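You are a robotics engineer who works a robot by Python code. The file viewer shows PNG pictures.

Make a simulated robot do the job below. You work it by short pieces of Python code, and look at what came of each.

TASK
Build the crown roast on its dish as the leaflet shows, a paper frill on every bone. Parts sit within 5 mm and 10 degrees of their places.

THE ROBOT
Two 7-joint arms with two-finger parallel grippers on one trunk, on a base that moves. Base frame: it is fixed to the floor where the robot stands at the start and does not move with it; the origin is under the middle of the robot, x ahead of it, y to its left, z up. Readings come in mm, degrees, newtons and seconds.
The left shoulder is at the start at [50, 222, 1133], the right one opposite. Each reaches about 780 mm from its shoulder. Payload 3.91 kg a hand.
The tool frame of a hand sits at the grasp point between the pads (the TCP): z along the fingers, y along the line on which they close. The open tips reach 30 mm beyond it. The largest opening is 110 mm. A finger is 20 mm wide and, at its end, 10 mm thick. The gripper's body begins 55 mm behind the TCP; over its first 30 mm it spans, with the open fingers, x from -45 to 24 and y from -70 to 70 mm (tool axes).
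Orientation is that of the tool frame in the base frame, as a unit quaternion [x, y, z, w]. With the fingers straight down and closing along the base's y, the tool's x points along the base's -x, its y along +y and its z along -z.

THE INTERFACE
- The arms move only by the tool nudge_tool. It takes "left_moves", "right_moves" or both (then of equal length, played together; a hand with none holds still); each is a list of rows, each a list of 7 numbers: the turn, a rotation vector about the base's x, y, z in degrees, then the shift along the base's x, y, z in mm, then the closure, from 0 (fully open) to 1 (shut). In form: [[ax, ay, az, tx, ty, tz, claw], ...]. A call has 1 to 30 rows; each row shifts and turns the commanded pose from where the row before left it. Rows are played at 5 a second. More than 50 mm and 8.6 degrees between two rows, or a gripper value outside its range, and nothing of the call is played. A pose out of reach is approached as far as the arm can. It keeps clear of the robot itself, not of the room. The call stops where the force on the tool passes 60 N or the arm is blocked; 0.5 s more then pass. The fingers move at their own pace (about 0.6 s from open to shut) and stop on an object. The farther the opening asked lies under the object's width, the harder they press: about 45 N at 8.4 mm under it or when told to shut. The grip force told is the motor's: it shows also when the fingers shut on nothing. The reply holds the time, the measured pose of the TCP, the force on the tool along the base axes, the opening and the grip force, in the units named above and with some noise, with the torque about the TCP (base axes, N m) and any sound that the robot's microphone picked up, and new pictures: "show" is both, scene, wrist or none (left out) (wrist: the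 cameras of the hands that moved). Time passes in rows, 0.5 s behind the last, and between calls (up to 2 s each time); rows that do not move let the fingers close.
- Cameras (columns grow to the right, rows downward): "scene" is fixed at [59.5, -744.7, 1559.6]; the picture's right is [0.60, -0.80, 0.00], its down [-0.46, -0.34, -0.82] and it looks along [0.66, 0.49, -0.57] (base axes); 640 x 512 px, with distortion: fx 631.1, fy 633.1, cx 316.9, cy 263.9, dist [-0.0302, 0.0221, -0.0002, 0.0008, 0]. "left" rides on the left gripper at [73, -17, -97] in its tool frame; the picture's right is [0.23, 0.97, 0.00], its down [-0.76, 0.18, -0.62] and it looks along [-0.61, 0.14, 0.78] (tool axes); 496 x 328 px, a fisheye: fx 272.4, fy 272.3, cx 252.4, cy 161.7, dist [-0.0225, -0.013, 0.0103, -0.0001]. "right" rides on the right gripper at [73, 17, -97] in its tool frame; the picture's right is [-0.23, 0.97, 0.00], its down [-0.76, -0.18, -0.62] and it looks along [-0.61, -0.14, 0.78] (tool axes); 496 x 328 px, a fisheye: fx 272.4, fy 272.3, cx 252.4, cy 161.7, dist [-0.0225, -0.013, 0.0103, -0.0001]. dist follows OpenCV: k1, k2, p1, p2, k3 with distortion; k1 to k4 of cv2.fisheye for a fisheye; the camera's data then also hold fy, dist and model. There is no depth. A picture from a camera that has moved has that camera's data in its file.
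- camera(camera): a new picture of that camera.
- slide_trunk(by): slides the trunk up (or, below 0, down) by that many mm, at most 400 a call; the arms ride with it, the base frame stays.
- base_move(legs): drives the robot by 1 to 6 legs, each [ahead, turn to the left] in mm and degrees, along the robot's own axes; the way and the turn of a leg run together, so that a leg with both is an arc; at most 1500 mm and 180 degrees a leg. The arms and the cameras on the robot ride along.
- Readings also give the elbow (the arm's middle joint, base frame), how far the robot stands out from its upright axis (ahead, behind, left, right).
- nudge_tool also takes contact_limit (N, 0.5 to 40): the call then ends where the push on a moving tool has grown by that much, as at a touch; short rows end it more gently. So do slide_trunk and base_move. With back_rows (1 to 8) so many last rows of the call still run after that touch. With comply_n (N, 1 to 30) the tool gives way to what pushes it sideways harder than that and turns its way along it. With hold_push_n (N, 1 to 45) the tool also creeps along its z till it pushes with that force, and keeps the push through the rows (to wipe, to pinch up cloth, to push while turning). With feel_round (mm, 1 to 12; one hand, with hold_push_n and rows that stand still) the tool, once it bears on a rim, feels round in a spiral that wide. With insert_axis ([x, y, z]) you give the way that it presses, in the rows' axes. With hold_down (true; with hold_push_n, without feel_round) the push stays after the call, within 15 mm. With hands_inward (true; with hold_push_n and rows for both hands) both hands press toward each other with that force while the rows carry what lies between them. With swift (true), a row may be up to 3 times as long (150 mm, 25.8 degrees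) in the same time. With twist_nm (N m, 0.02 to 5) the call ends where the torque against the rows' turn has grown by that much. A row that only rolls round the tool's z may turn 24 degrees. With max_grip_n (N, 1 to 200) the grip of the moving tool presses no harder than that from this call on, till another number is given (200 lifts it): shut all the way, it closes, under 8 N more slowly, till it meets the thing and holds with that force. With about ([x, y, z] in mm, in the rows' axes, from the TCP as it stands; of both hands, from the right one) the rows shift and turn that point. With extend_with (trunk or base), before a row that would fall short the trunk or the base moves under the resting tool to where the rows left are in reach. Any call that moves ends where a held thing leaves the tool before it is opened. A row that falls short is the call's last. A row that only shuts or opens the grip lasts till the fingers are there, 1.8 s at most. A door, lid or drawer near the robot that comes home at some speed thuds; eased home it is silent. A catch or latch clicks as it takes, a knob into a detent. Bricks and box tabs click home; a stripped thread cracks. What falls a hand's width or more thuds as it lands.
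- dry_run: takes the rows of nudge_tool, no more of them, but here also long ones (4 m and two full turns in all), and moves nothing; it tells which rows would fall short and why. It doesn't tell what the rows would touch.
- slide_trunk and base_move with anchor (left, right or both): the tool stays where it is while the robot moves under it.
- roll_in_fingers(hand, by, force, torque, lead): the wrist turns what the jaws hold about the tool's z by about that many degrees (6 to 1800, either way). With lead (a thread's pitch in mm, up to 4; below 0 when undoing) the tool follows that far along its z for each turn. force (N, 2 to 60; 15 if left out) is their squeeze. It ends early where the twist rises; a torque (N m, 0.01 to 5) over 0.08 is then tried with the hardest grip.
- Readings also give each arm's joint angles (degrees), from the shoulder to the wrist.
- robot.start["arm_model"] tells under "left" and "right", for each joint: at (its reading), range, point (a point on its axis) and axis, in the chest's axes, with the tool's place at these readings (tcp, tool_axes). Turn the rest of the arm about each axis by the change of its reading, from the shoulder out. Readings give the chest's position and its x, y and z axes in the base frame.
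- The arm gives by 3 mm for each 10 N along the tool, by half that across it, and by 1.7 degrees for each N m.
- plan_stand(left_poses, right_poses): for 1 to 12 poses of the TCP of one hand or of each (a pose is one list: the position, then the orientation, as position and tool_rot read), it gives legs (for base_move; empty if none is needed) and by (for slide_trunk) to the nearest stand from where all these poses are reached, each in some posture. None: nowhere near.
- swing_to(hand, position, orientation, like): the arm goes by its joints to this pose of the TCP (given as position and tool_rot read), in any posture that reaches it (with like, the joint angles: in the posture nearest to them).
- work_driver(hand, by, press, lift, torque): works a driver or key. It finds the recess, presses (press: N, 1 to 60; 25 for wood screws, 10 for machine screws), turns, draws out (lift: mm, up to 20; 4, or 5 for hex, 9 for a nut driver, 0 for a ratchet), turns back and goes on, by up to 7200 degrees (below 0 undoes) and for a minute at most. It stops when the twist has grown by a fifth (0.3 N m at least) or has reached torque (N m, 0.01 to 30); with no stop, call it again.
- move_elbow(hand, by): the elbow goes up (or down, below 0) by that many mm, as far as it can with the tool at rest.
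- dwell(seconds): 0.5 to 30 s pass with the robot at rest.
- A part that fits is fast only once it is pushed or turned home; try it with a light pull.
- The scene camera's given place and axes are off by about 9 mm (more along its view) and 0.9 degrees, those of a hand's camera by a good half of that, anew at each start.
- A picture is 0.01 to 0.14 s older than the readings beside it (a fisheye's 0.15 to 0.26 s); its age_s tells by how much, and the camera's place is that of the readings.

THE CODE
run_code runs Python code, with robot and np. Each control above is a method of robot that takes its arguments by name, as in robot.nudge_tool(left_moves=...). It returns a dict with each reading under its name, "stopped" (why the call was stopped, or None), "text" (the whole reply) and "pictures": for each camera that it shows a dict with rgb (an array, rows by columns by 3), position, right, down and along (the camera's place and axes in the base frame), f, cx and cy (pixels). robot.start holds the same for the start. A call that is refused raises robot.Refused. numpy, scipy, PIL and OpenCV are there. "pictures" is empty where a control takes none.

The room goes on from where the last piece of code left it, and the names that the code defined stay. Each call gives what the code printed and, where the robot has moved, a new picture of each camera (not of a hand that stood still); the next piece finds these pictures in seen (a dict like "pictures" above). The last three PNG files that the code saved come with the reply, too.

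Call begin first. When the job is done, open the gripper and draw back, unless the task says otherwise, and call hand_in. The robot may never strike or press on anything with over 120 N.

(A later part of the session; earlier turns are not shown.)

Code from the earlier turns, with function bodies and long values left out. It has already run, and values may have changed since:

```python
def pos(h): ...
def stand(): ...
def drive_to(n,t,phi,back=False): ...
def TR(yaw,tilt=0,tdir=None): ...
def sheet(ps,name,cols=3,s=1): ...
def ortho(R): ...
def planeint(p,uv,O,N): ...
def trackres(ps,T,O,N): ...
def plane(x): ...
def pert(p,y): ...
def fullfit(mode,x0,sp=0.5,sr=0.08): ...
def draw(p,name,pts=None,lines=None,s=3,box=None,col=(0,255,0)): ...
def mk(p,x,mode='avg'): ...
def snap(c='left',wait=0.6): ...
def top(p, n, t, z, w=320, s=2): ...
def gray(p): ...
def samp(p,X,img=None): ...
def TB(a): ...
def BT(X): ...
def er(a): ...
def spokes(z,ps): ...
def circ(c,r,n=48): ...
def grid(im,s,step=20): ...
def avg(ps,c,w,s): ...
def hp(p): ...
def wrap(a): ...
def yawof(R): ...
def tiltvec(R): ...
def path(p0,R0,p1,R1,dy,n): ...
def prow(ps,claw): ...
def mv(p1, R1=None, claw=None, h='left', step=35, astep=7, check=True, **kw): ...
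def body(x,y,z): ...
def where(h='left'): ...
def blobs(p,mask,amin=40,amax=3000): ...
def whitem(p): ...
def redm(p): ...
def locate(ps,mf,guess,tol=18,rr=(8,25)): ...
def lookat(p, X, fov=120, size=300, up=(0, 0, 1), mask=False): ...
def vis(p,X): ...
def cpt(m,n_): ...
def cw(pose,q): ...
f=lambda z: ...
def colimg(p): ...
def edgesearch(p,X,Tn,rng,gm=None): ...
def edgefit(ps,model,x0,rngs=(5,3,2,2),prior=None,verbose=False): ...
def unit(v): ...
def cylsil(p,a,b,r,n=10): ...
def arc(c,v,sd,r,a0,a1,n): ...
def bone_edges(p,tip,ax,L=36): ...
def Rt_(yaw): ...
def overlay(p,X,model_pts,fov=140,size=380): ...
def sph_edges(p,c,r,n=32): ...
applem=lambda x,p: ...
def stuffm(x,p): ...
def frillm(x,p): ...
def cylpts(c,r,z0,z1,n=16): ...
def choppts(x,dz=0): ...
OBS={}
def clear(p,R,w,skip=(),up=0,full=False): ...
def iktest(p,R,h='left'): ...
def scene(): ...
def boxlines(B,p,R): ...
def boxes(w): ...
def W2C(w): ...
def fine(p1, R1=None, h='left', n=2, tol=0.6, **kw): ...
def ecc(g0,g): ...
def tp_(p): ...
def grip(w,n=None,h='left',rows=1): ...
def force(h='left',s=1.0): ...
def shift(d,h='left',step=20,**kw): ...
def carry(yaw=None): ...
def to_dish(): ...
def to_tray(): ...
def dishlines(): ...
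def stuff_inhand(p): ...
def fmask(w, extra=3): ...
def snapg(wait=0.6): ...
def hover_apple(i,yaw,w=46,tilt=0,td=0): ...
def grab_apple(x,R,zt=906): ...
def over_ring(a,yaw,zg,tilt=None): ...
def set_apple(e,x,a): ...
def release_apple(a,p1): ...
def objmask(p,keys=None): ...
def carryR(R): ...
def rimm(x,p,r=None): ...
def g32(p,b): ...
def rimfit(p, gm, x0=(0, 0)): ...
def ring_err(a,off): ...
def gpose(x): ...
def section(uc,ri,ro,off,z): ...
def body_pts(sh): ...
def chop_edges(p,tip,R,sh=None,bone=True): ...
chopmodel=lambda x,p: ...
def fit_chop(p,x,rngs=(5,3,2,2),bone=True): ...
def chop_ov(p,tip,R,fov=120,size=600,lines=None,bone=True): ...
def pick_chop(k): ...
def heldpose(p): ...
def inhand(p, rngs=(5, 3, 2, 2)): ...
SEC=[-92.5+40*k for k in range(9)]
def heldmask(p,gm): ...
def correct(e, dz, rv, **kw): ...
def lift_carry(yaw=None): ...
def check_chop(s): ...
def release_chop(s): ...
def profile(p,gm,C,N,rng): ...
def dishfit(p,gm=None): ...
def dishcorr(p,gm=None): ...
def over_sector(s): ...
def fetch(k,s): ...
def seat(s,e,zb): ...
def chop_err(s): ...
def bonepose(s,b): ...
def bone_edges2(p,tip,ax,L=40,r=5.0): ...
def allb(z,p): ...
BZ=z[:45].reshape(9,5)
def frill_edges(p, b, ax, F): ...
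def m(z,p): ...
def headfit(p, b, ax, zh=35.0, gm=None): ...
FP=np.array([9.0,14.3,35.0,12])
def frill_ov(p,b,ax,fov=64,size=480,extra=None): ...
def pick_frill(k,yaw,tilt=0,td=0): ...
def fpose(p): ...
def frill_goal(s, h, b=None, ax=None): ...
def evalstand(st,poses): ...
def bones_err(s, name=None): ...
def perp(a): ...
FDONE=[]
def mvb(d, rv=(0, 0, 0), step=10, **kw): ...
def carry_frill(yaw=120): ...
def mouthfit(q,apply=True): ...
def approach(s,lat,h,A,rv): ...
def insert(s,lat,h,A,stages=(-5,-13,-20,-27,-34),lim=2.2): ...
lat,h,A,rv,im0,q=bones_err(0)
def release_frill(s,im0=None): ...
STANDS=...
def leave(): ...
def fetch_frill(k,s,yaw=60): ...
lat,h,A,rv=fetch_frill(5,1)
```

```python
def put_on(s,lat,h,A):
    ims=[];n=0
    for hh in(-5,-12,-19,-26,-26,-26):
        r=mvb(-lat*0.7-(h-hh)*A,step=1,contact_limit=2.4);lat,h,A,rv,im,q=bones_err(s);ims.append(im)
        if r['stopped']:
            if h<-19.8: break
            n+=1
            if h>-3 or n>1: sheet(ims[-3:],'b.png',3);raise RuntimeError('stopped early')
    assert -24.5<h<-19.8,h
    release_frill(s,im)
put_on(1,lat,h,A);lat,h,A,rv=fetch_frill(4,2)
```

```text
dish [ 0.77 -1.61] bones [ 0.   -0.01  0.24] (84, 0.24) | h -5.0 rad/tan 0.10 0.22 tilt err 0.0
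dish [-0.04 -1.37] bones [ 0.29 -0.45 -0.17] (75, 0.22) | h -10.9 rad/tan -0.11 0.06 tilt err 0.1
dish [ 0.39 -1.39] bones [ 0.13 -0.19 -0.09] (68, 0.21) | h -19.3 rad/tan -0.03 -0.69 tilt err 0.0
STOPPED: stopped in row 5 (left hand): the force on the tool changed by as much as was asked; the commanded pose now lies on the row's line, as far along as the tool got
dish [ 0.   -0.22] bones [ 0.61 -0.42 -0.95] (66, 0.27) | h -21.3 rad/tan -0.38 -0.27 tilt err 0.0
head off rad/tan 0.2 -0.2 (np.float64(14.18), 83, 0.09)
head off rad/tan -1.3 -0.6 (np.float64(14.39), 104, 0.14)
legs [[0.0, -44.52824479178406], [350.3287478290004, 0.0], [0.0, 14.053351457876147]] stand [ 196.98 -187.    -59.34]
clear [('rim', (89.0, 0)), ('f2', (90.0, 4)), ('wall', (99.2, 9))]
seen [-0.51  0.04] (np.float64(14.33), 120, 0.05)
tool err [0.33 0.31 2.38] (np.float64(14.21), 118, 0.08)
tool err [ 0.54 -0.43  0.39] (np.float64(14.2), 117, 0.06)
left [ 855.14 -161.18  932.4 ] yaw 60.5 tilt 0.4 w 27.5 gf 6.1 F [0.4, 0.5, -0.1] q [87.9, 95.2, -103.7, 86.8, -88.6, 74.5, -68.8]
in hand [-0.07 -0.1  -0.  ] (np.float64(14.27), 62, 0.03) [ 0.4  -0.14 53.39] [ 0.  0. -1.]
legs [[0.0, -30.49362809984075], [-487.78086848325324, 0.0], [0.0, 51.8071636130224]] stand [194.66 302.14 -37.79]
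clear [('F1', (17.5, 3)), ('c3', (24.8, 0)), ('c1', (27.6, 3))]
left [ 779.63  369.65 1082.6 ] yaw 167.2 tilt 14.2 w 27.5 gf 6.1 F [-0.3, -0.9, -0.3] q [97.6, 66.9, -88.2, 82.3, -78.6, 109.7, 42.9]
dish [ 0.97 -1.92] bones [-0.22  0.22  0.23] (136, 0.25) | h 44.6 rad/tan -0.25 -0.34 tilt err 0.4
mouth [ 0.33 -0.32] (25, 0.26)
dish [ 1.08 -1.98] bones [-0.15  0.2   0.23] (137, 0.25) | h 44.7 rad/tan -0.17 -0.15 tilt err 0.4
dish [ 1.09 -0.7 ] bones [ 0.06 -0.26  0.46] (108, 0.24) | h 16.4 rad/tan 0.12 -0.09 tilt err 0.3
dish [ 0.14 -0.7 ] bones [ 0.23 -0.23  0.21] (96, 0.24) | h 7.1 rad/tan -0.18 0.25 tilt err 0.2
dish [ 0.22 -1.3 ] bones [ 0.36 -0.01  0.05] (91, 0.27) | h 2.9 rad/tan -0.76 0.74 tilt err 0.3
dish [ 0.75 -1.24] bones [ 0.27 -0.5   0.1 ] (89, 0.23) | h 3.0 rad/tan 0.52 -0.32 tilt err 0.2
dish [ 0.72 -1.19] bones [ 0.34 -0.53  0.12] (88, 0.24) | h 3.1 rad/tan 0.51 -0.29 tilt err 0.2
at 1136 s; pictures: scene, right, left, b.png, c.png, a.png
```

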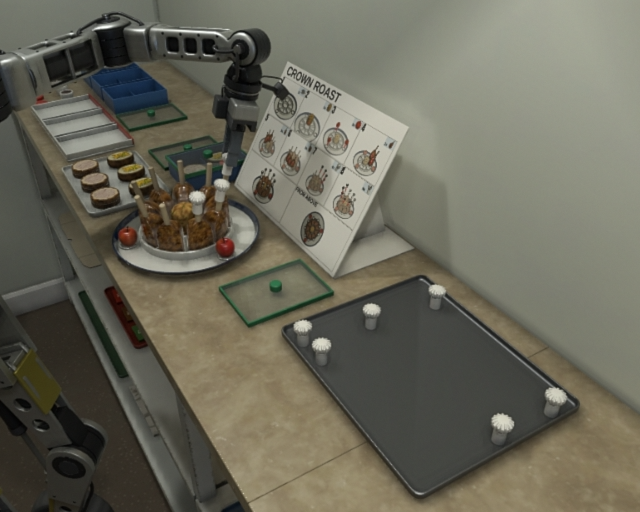

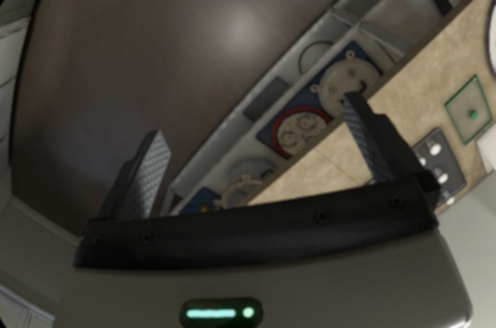

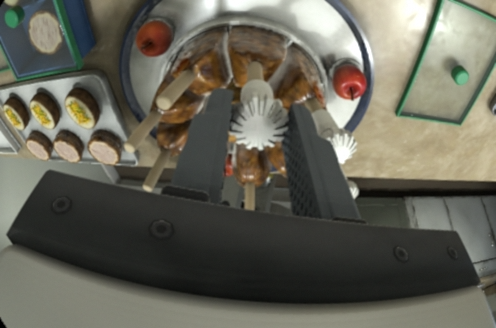

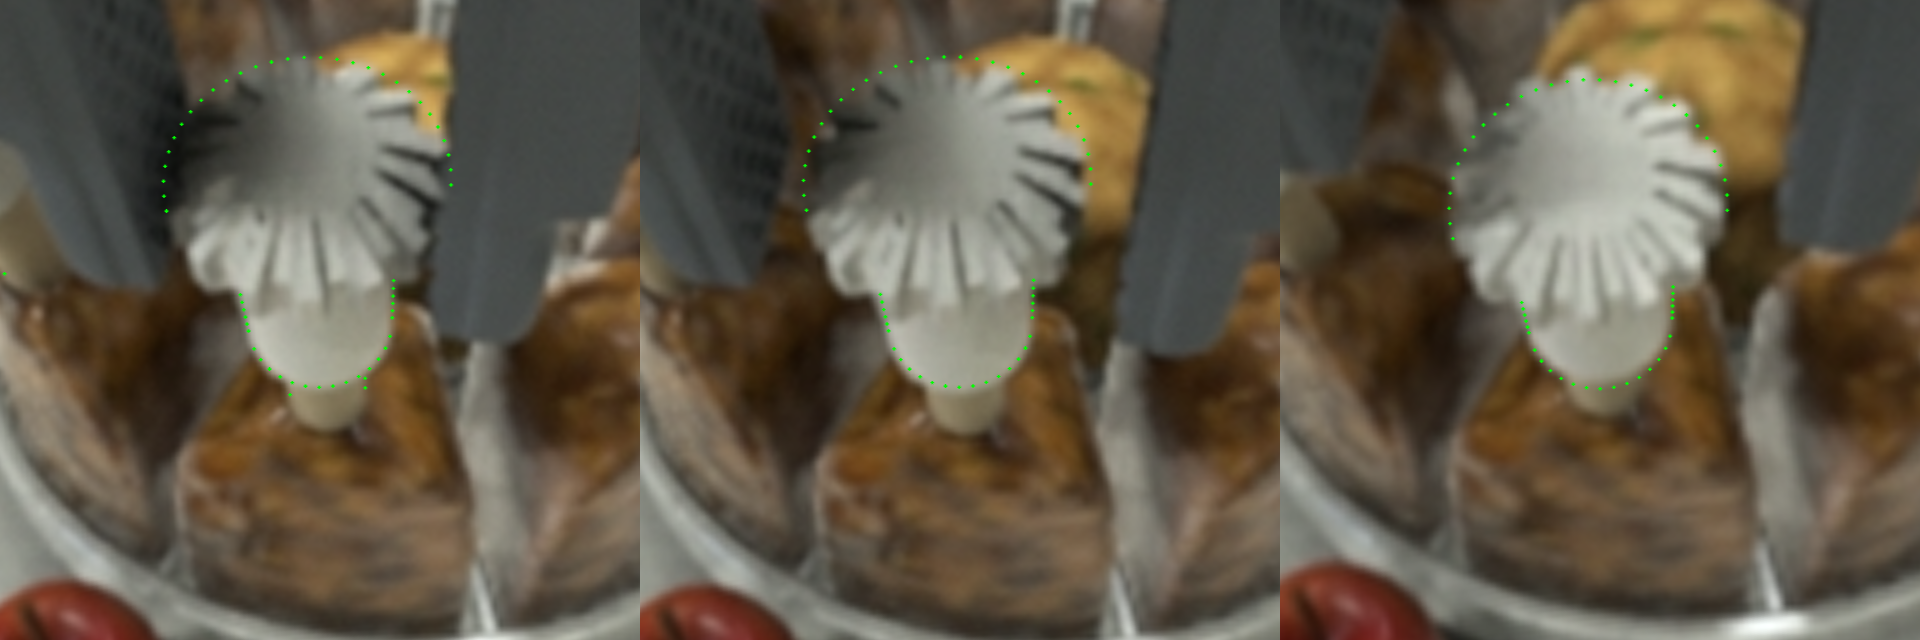

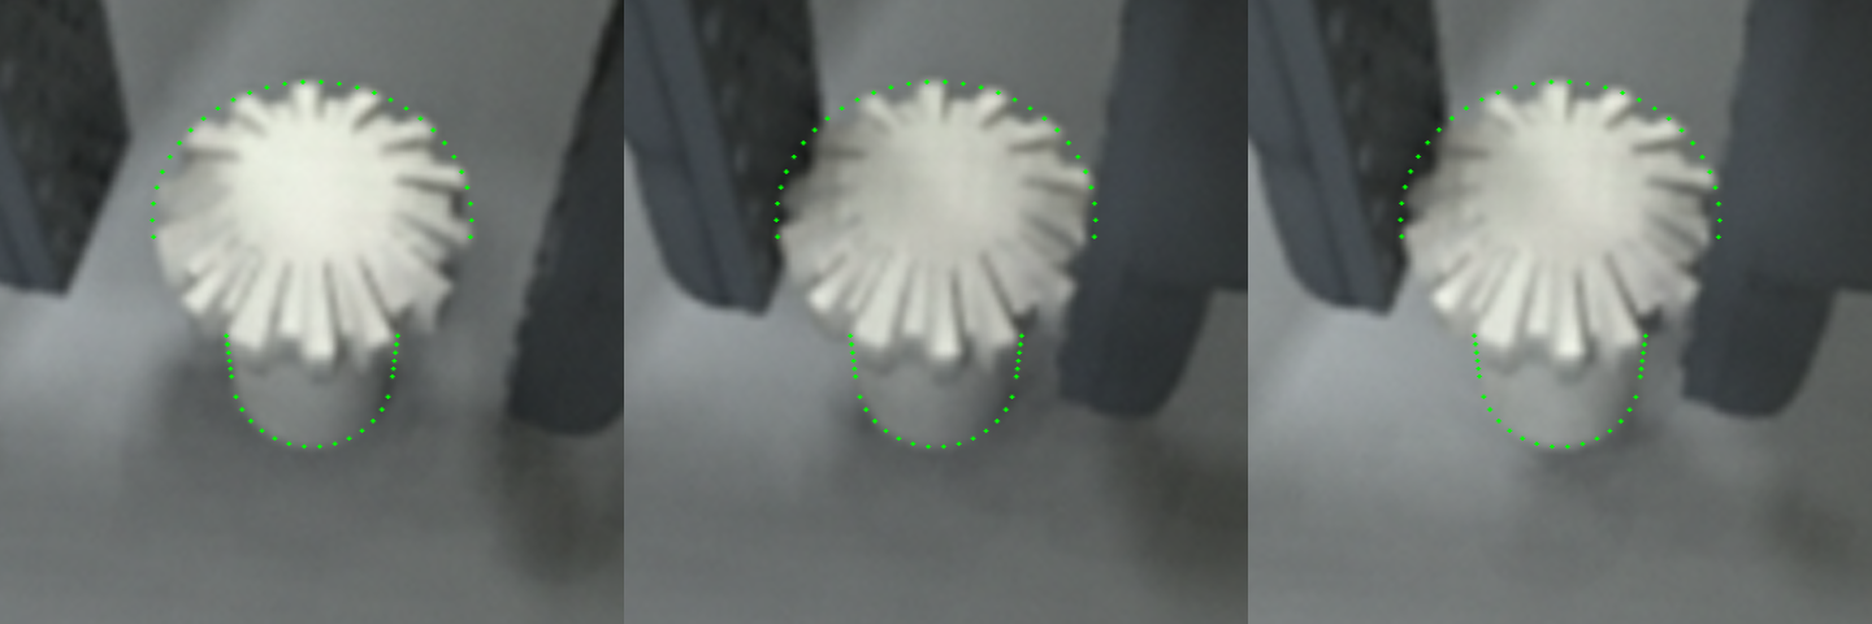

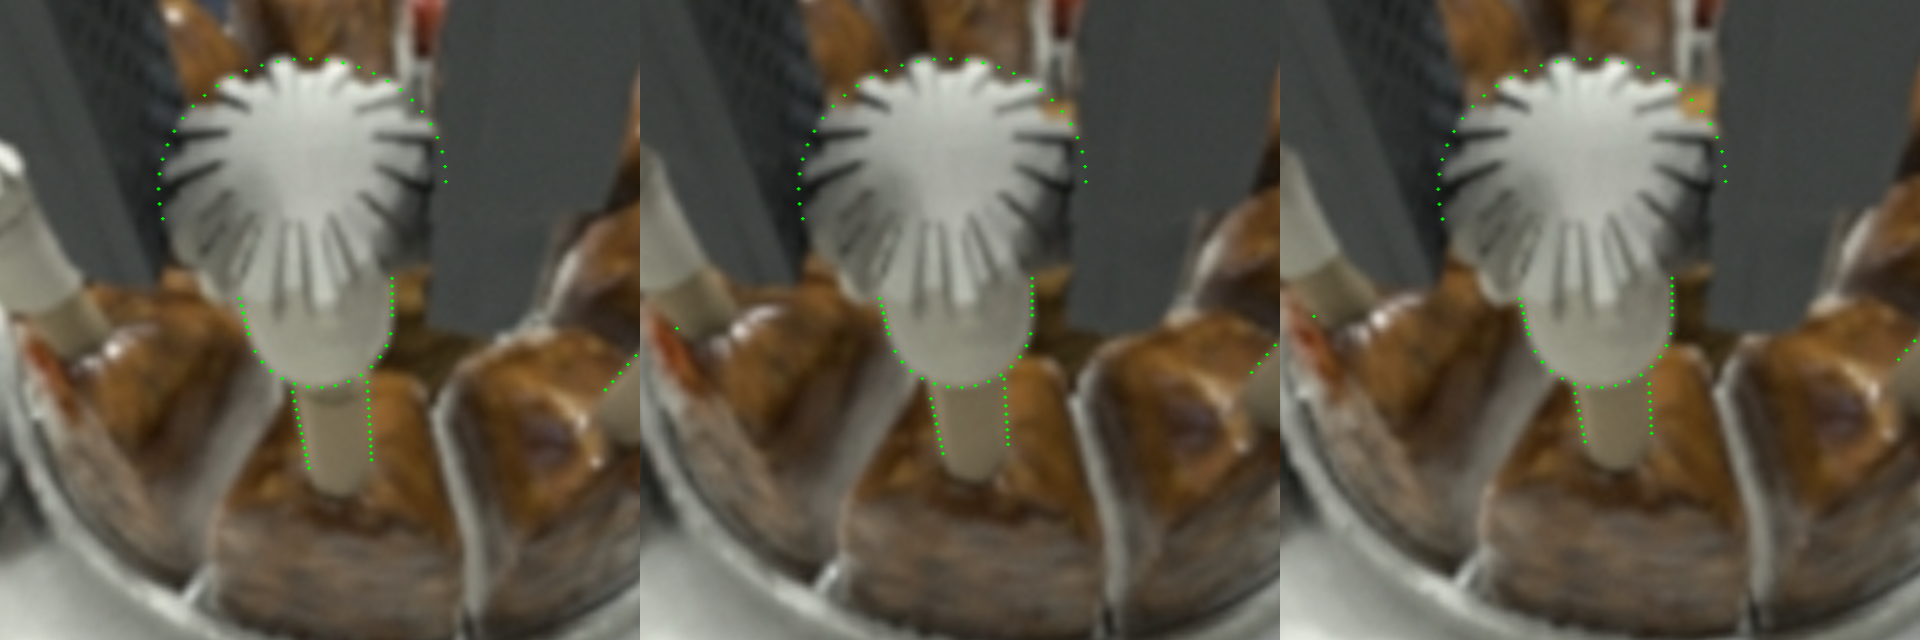

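```python
put_on(2,lat,h,A);lat,h,A,rv=fetch_frill(7,3)
```

```text
dish [ 0.61 -1.31] bones [ 0.36 -0.31  0.2 ] (82, 0.25) | h -5.3 rad/tan -0.63 0.65 tilt err 0.3
dish [ 0.57 -1.57] bones [ 0.2  -0.18  0.31] (74, 0.25) | h -11.6 rad/tan -0.18 -0.18 tilt err 0.3
dish [-0.07 -2.22] bones [ 1.11  0.15 -0.63] (70, 0.29) | h -19.2 rad/tan -0.23 0.48 tilt err 0.3
STOPPED: stopped in row 4 (left hand): the force on the tool changed by as much as was asked; the commanded pose now lies on the row's line, as far along as the tool got
dish [ 1.03 -1.45] bones [ 0.36 -0.02 -0.09] (69, 0.23) | h -20.6 rad/tan -0.40 0.07 tilt err 0.3
head off rad/tan -1.3 -0.2 (np.float64(14.45), 96, 0.07)
head off rad/tan -0.9 0.1 (np.float64(14.35), 120, 0.1)
legs [[0.0, -52.08959146414581], [492.7633180572916, 0.0], [0.0, 29.85765470449587]] stand [ 195.17 -196.17  -59.68]
clear [('rim', (17.2, 0)), ('f8', (46.6, 1)), ('wall', (124.8, 9))]
seen [ 0.1  -1.25] (np.float64(14.36), 120, 0.11)
tool err [-0.05  0.79  5.05] (np.float64(14.21), 120, 0.09)
tool err [ 0.4   0.49 -1.13] (np.float64(14.11), 89, 0.13)
left [ 828.41 -313.18  928.9 ] yaw 60.0 tilt 0.2 w 28.3 gf 7.2 F [0.1, -0.3, -0.8] q [76.6, 75.8, -89.7, 83.5, -91.8, 76.9, -52.6]
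in hand [ 2.21 -0.27  0.  ] (np.float64(11.97), 62, 0.25) [ 0.31  0.08 51.87] [ 0. -0. -1.]
legs [[0.0, -30.285950315626792], [-456.47531084680975, 0.0], [0.0, 41.936691596846686]] stand [196.86 261.28 -48.6 ]
clear [('F2', (15.1, 3)), ('c2', (25.6, 3)), ('c4', (25.8, 0))]
left [ 766.82  447.9  1080.1 ] yaw -152.6 tilt 14.2 w 28.3 gf 7.0 F [0.2, 0.0, -0.2] q [87.4, 107.9, -77.5, 94.6, -75.2, 106.0, 65.8]
dish [1.25 0.33] bones [ 0.02 -0.04  0.4 ] (133, 0.21) | h 43.6 rad/tan -1.85 0.60 tilt err 0.1
mouth [ 0.22 -0.23] (25, 0.36)
dish [1.26 0.38] bones [-0.03  0.01  0.32] (134, 0.22) | h 43.8 rad/tan -1.69 0.66 tilt err 0.1
dish [0.86 0.26] bones [-0.05 -0.27  0.61] (109, 0.26) | h 16.7 rad/tan -0.07 0.01 tilt err 0.2
dish [-0.22  0.13] bones [0.18 0.03 0.  ] (100, 0.2) | h 7.4 rad/tan -0.18 -0.76 tilt err 0.4
dish [0.94 0.86] bones [-0.02 -0.04  0.18] (92, 0.22) | h 3.0 rad/tan 0.28 0.09 tilt err 0.2
at 1192 s; pictures: scene, right, left, b.png, c.png, a.png
```

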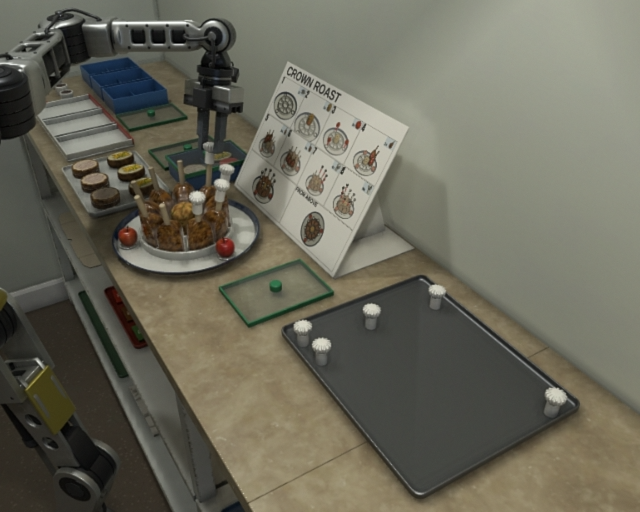

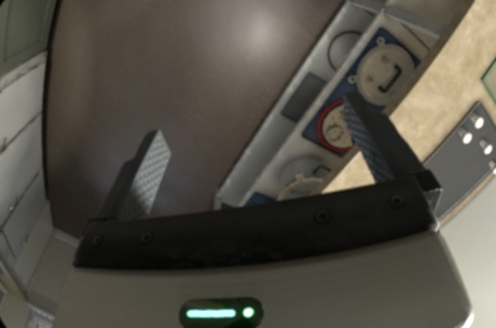

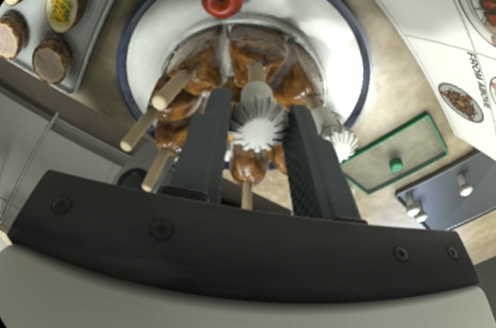

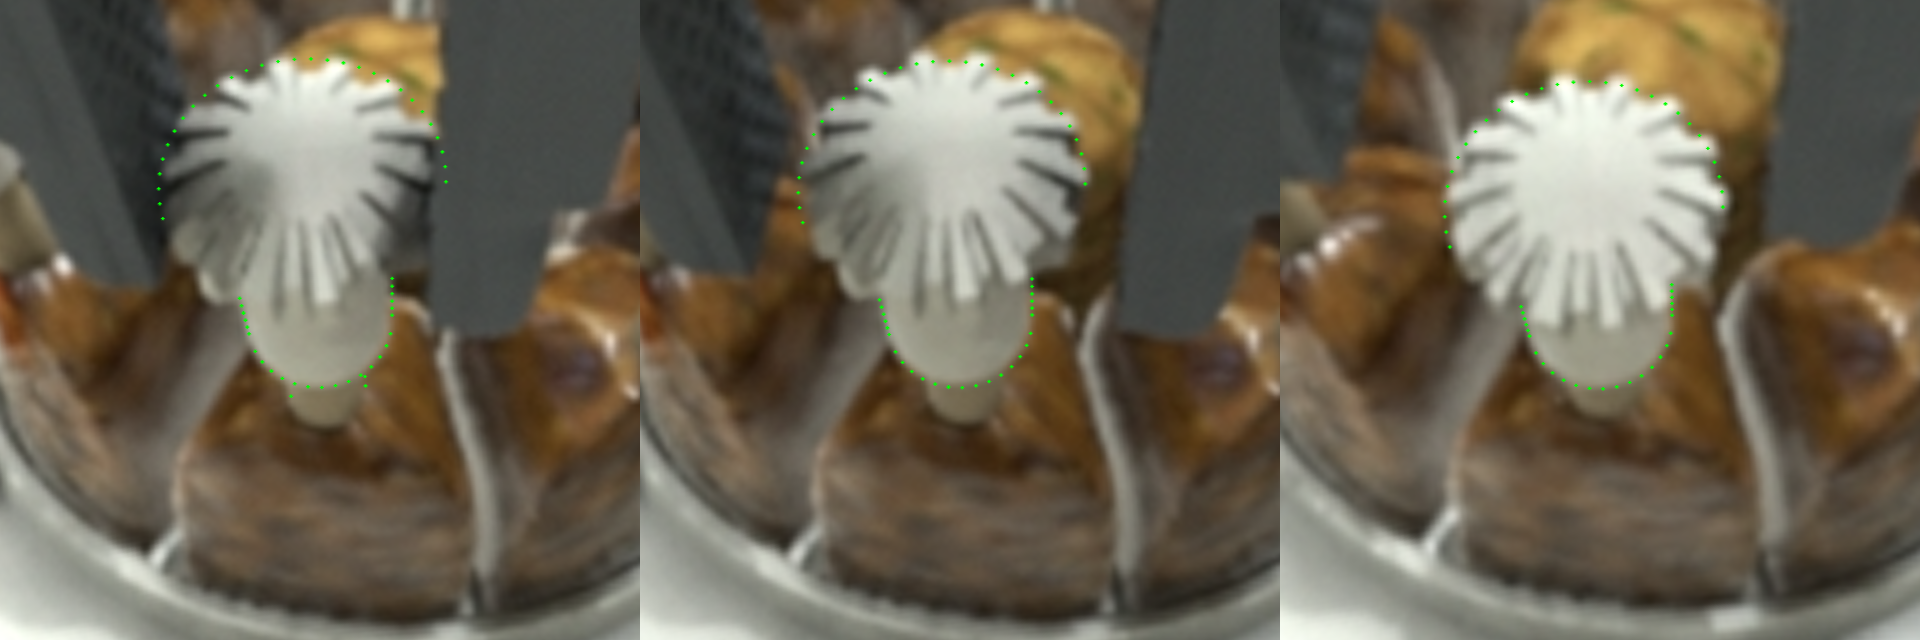

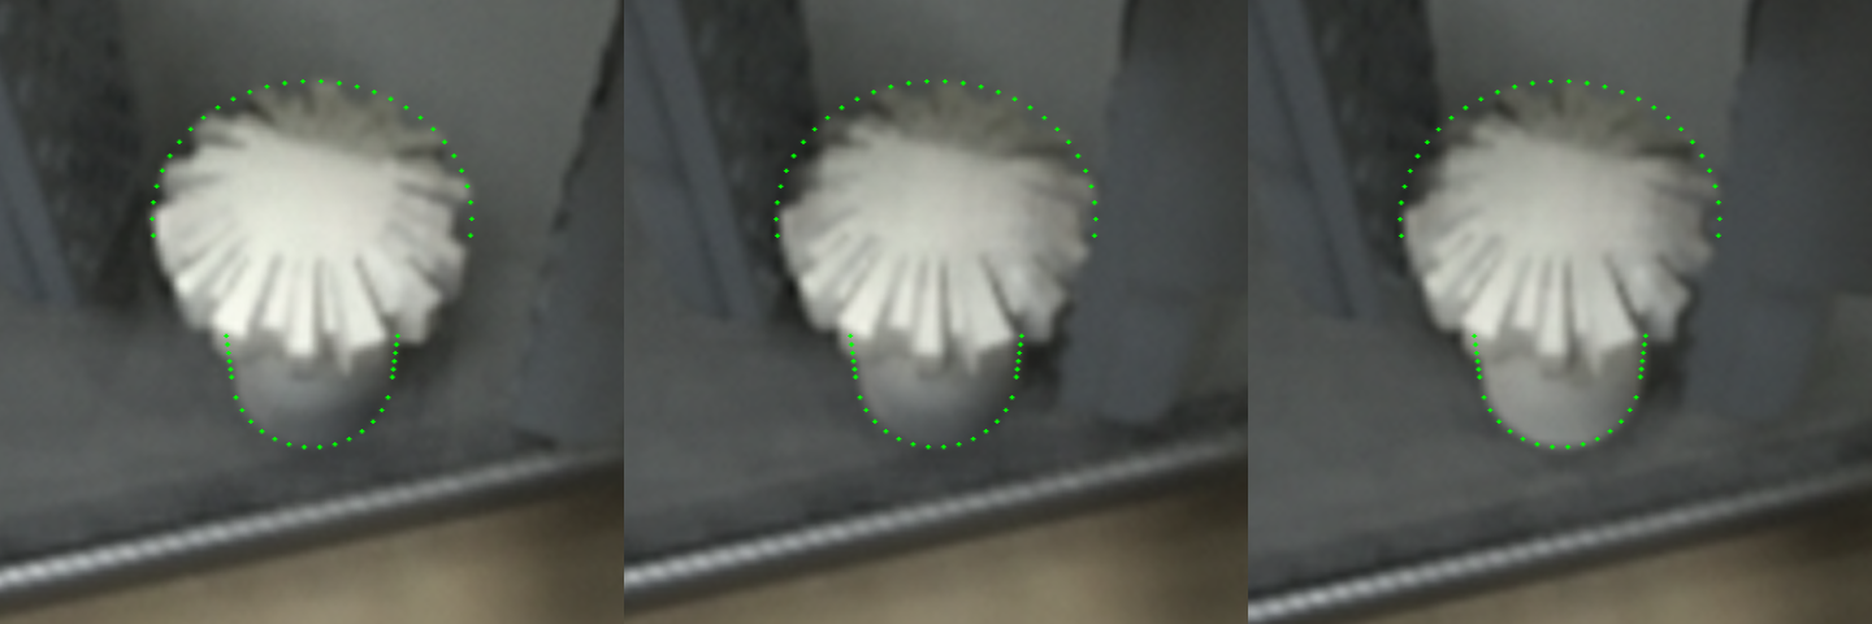

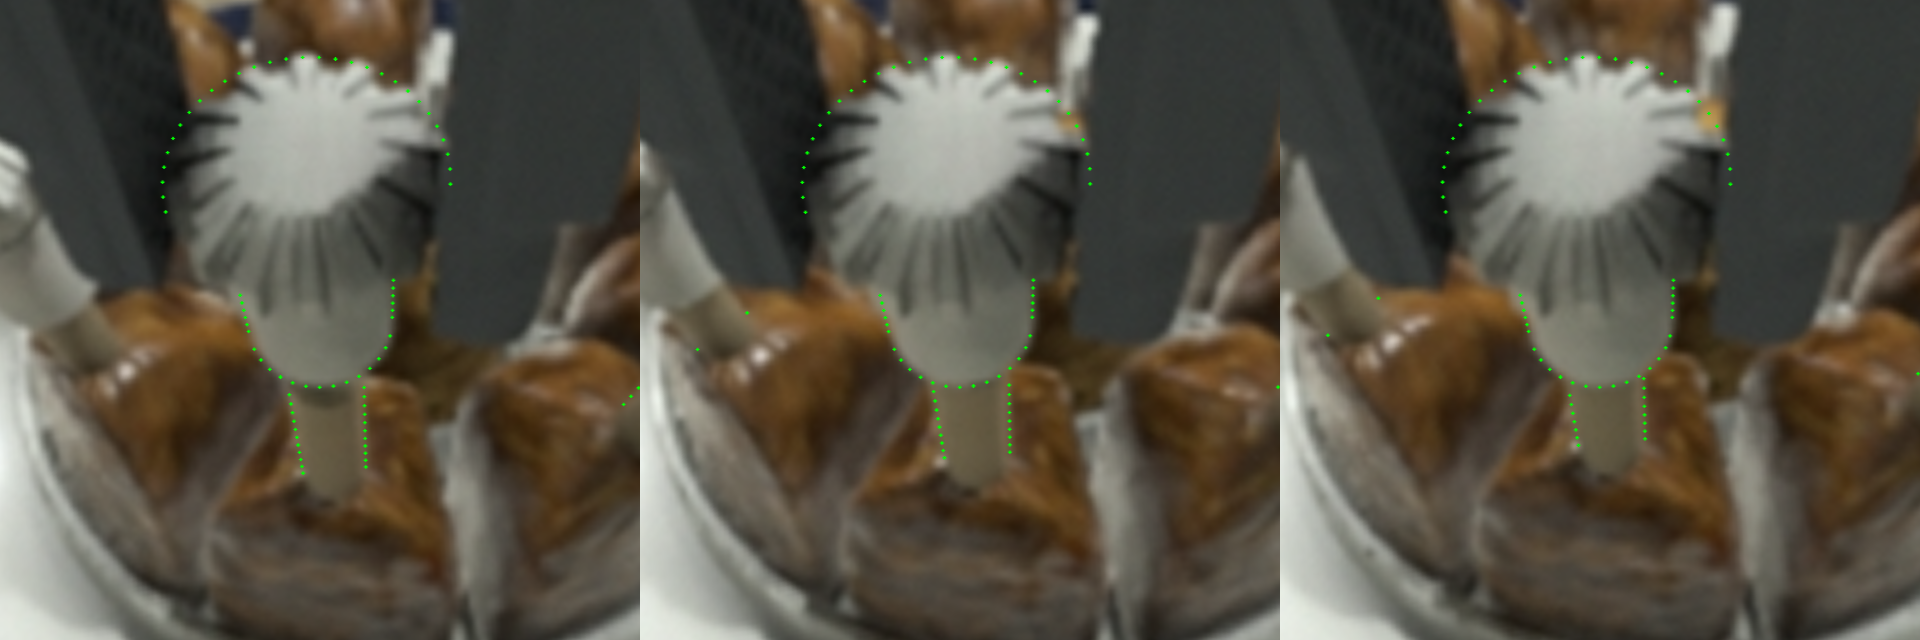

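```python
put_on(3,lat,h,A);lat,h,A,rv=fetch_frill(8,4)
```

```text
dish [ 0.78 -0.75] bones [ 0.23  0.32 -0.59] (86, 0.22) | h -5.2 rad/tan 0.32 0.55 tilt err 0.4
dish [ 0.17 -1.14] bones [ 0.11  0.16 -0.58] (80, 0.23) | h -11.6 rad/tan -0.43 -0.92 tilt err 0.4
dish [ 0.05 -0.27] bones [ 0.11  0.06 -0.06] (72, 0.21) | h -18.0 rad/tan -0.08 0.45 tilt err 0.4
STOPPED: stopped in row 5 (left hand): the force on the tool changed by as much as was asked; the commanded pose now lies on the row's line, as far along as the tool got
dish [-0.29 -1.12] bones [ 0.1  -0.11  0.09] (70, 0.21) | h -21.1 rad/tan 0.21 0.26 tilt err 0.4
head off rad/tan 0.1 -0.2 (np.float64(15.09), 82, 0.19)
head off rad/tan -0.6 0.3 (np.float64(14.36), 113, 0.13)
legs [[0.0, -41.496883409137126], [451.7200261172395, 0.0], [0.0, 30.064398360327232]] stand [ 194.06 -194.14  -61.02]
clear [('rim', (17.0, 0)), ('wall', (27.3, 9))]
seen [ 0.73 -0.9 ] (np.float64(14.32), 120, 0.07)
tool err [ 0.44 -1.47  3.5 ] (np.float64(14.3), 120, 0.06)
tool err [0.39 0.46 0.52] (np.float64(14.29), 111, 0.07)
left [ 927.25 -317.28  929.6 ] yaw 60.3 tilt 0.1 w 28.2 gf 5.7 F [0.4, 0.7, 0.5] q [67.3, 62.2, -67.8, 46.5, -99.0, 84.2, -76.0]
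in hand [-0.62 -0.23  0.  ] (np.float64(14.34), 63, 0.05) [ 0.51  0.04 53.52] [-0. -0. -1.]
legs [[0.0, -29.092155803348618], [-442.7301346006102, 0.0], [0.0, 55.08070979513582]] stand [198.6  247.91 -35.1 ]
clear [('F3', (17.9, 3)), ('c5', (24.7, 0)), ('c3', (27.3, 3))]
left [ 708.23  500.93 1084.6 ] yaw -112.7 tilt 14.3 w 28.2 gf 6.0 F [0.7, -0.4, -0.1] q [76.1, 108.6, -68.5, 104.4, -69.5, 94.1, 100.9]
dish [0.32 0.38] bones [-0.14 -0.3   0.69] (118, 0.29) | h 45.6 rad/tan -0.65 0.34 tilt err 0.1
mouth [-0.11 -0.45] (23, 0.22)
dish [0.3  0.37] bones [-0.1  -0.31  0.7 ] (118, 0.27) | h 45.6 rad/tan -0.78 0.68 tilt err 0.1
dish [-0.81 -1.13] bones [ 0.06 -0.21  0.73] (107, 0.28) | h 17.6 rad/tan -1.00 -0.29 tilt err 0.2
dish [-0.29 -0.99] bones [ 0.08 -0.07  0.22] (91, 0.23) | h 7.6 rad/tan 0.20 -0.27 tilt err 0.1
dish [-1.18 -0.42] bones [ 0.12 -0.16 -0.01] (89, 0.22) | h 2.8 rad/tan -0.31 0.19 tilt err 0.1
at 1250 s; pictures: scene, right, left, b.png, c.png, a.png
```

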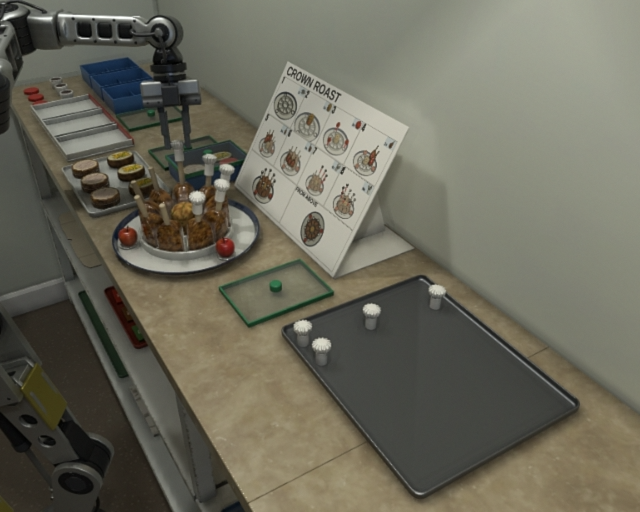

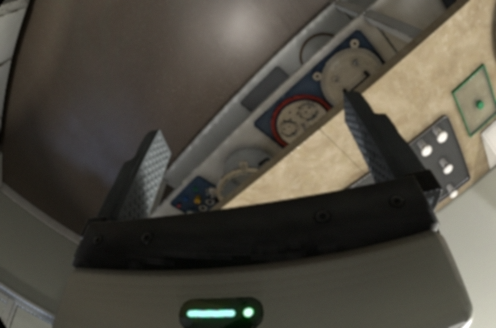

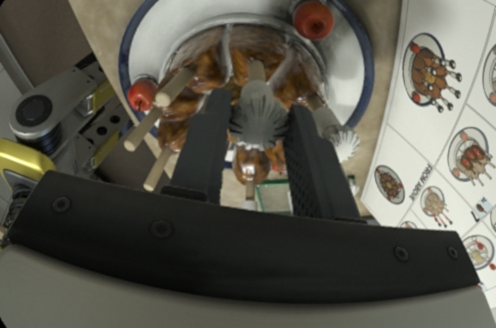

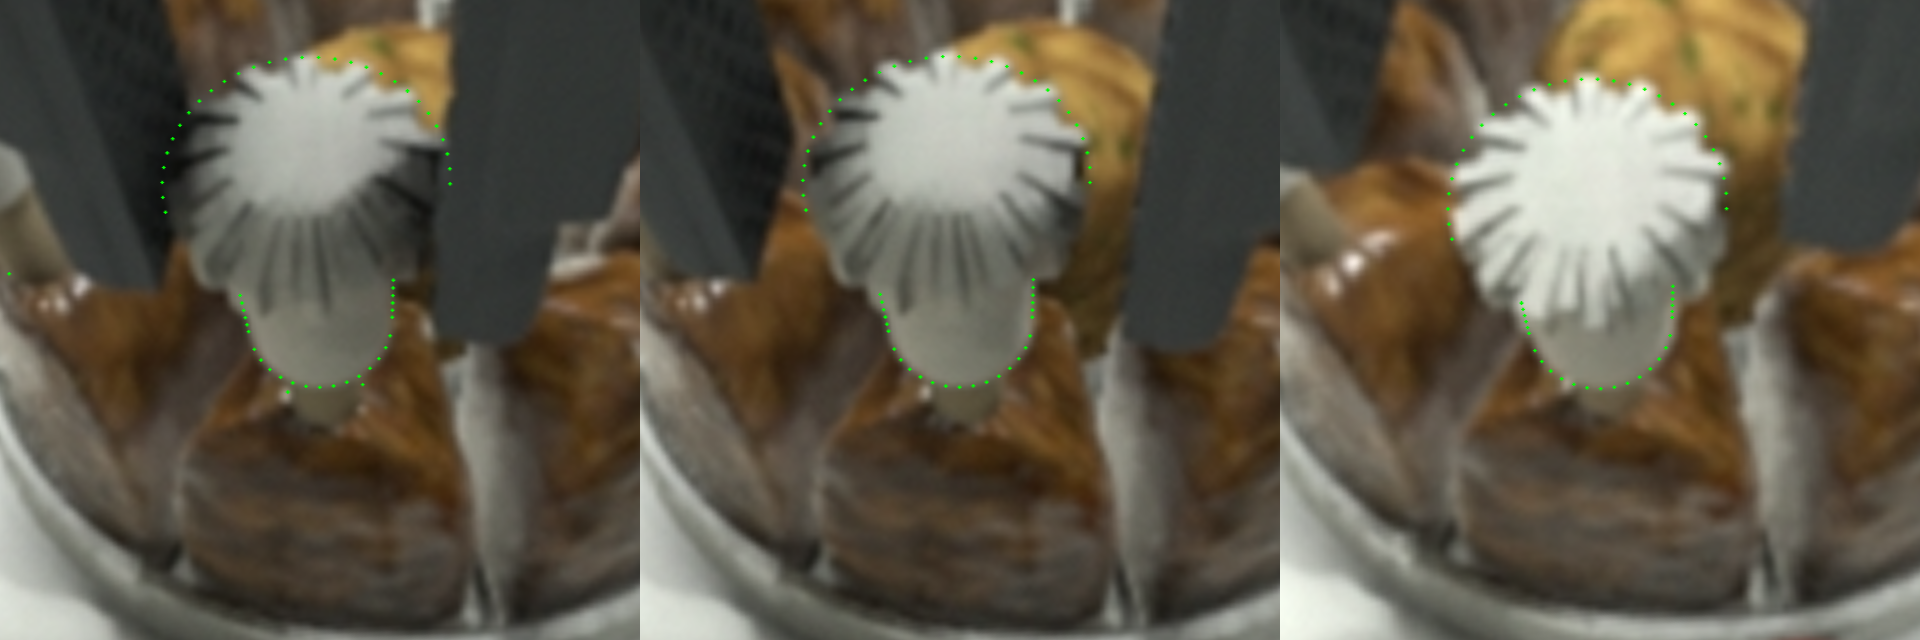

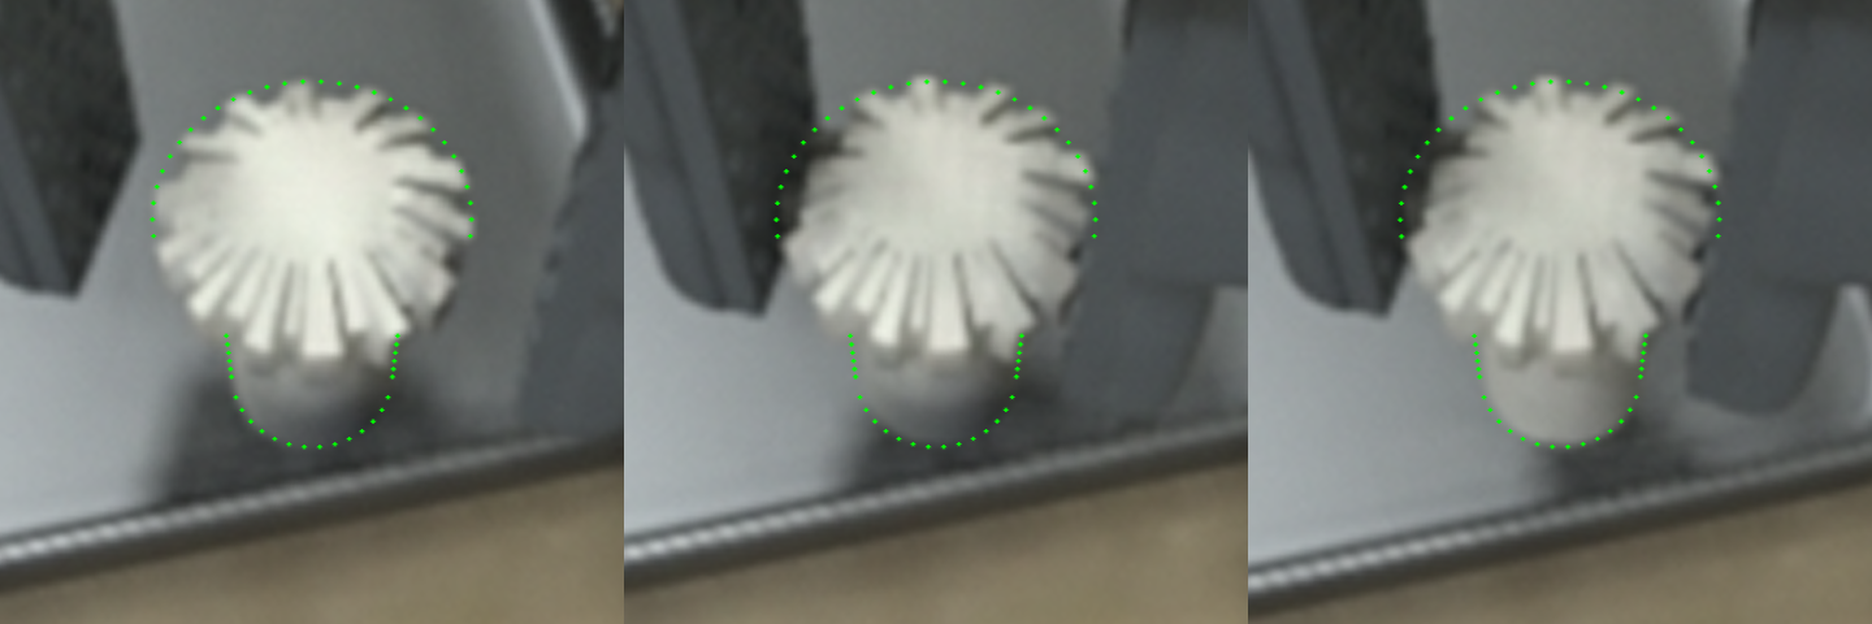

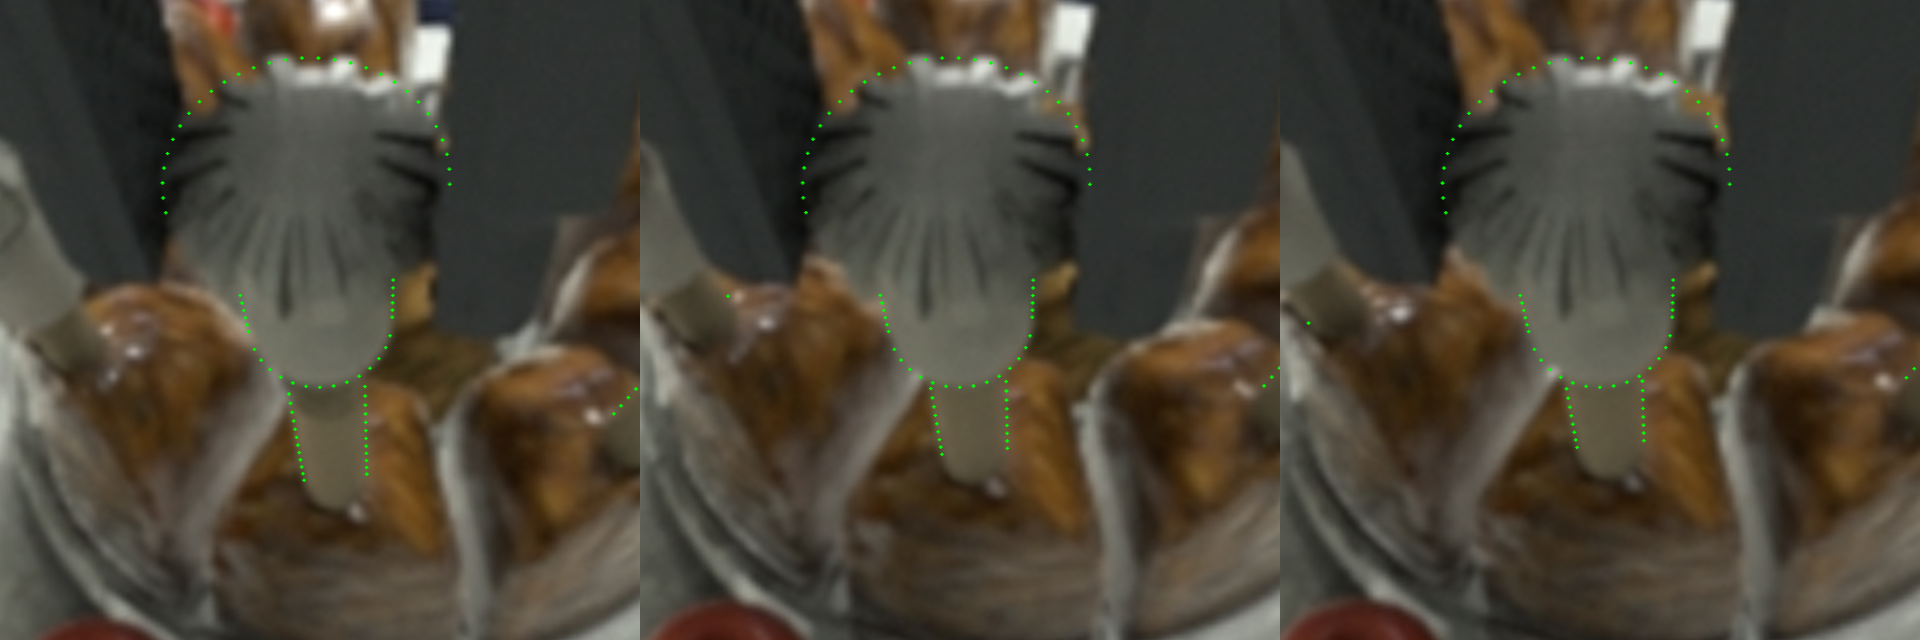

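```python
put_on(4,lat,h,A);lat,h,A,rv=fetch_frill(3,5,80)
```

```text
dish [-0.54 -0.06] bones [ 0.1   0.05 -0.16] (85, 0.21) | h -5.4 rad/tan 0.70 0.26 tilt err 0.1
dish [0.63 0.65] bones [ 0.07  0.05 -0.1 ] (80, 0.2) | h -12.0 rad/tan 0.62 0.07 tilt err 0.1
dish [ 0.38 -0.77] bones [ 0.22 -0.02  0.09] (73, 0.2) | h -19.4 rad/tan -0.94 -0.43 tilt err 0.1
STOPPED: stopped in row 5 (left hand): the force on the tool changed by as much as was asked; the commanded pose now lies on the row's line, as far along as the tool got
dish [-0.72 -0.73] bones [ 0.25  0.54 -0.49] (69, 0.21) | h -21.7 rad/tan 0.32 -0.37 tilt err 0.1
head off rad/tan 1.1 -1.1 (np.float64(15.1), 85, 0.3)
head off rad/tan -0.1 -1.0 (np.float64(14.39), 93, 0.11)
legs [[0.0, -55.399737175008426], [438.2730641741961, 0.0], [0.0, 30.481249403777326]] stand [ 199.36 -193.7   -60.3 ]
clear [('rim', (17.0, 0)), ('wall', (19.4, 6)), ('f2', (74.9, 4))]
seen [0.77 0.99] (np.float64(14.21), 114, 0.09)
tool err [ 1.31 -0.24  5.23] (np.float64(14.12), 112, 0.13)
tool err [-0.16 -0.6  -0.36] (np.float64(14.12), 117, 0.14)
left [944.67 -43.43 930.  ] yaw 80.0 tilt 0.2 w 28.1 gf 8.9 F [1.0, 1.5, 0.7] q [58.6, 93.7, -83.4, 53.5, -73.0, 71.7, -82.6]
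in hand [0.29 0.08 0.  ] (np.float64(14.12), 55, 0.13) [-0.2  -0.08 52.64] [ 0.  0. -1.]
legs [[0.0, -13.520463199404873], [-357.3190595485427, 0.0], [0.0, 43.785410408704934]] stand [101.88 142.91 -30.1 ]
clear [('F4', (15.6, 3)), ('c6', (26.2, 0)), ('c4', (26.5, 3))]
left [ 632.44  505.58 1082.9 ] yaw -72.4 tilt 14.2 w 28.1 gf 8.6 F [-0.1, 1.1, -0.1] q [70.8, 109.5, -65.7, 91.0, -71.4, 88.7, 121.3]
dish [-2.43  0.8 ] bones [1.1  0.07 0.63] (122, 0.27) | h 45.0 rad/tan -0.16 -0.76 tilt err 0.4
mouth [ 0.64 -0.42] (22, 0.2)
dish [-2.43  0.88] bones [1.12 0.02 0.61] (121, 0.28) | h 45.0 rad/tan 0.22 -0.44 tilt err 0.4
dish [-1.61  0.33] bones [ 0.67  0.27 -0.06] (105, 0.25) | h 16.5 rad/tan -1.04 0.37 tilt err 0.4
dish [-0.97 -0.24] bones [0.55 0.28 0.1 ] (92, 0.2) | h 8.0 rad/tan 0.35 -0.41 tilt err 0.5
dish [-1.68  0.59] bones [0.62 0.08 0.27] (91, 0.24) | h 3.0 rad/tan 0.13 -0.44 tilt err 0.4
at 1312 s; pictures: scene, right, left, b.png, c.png, a.png
```

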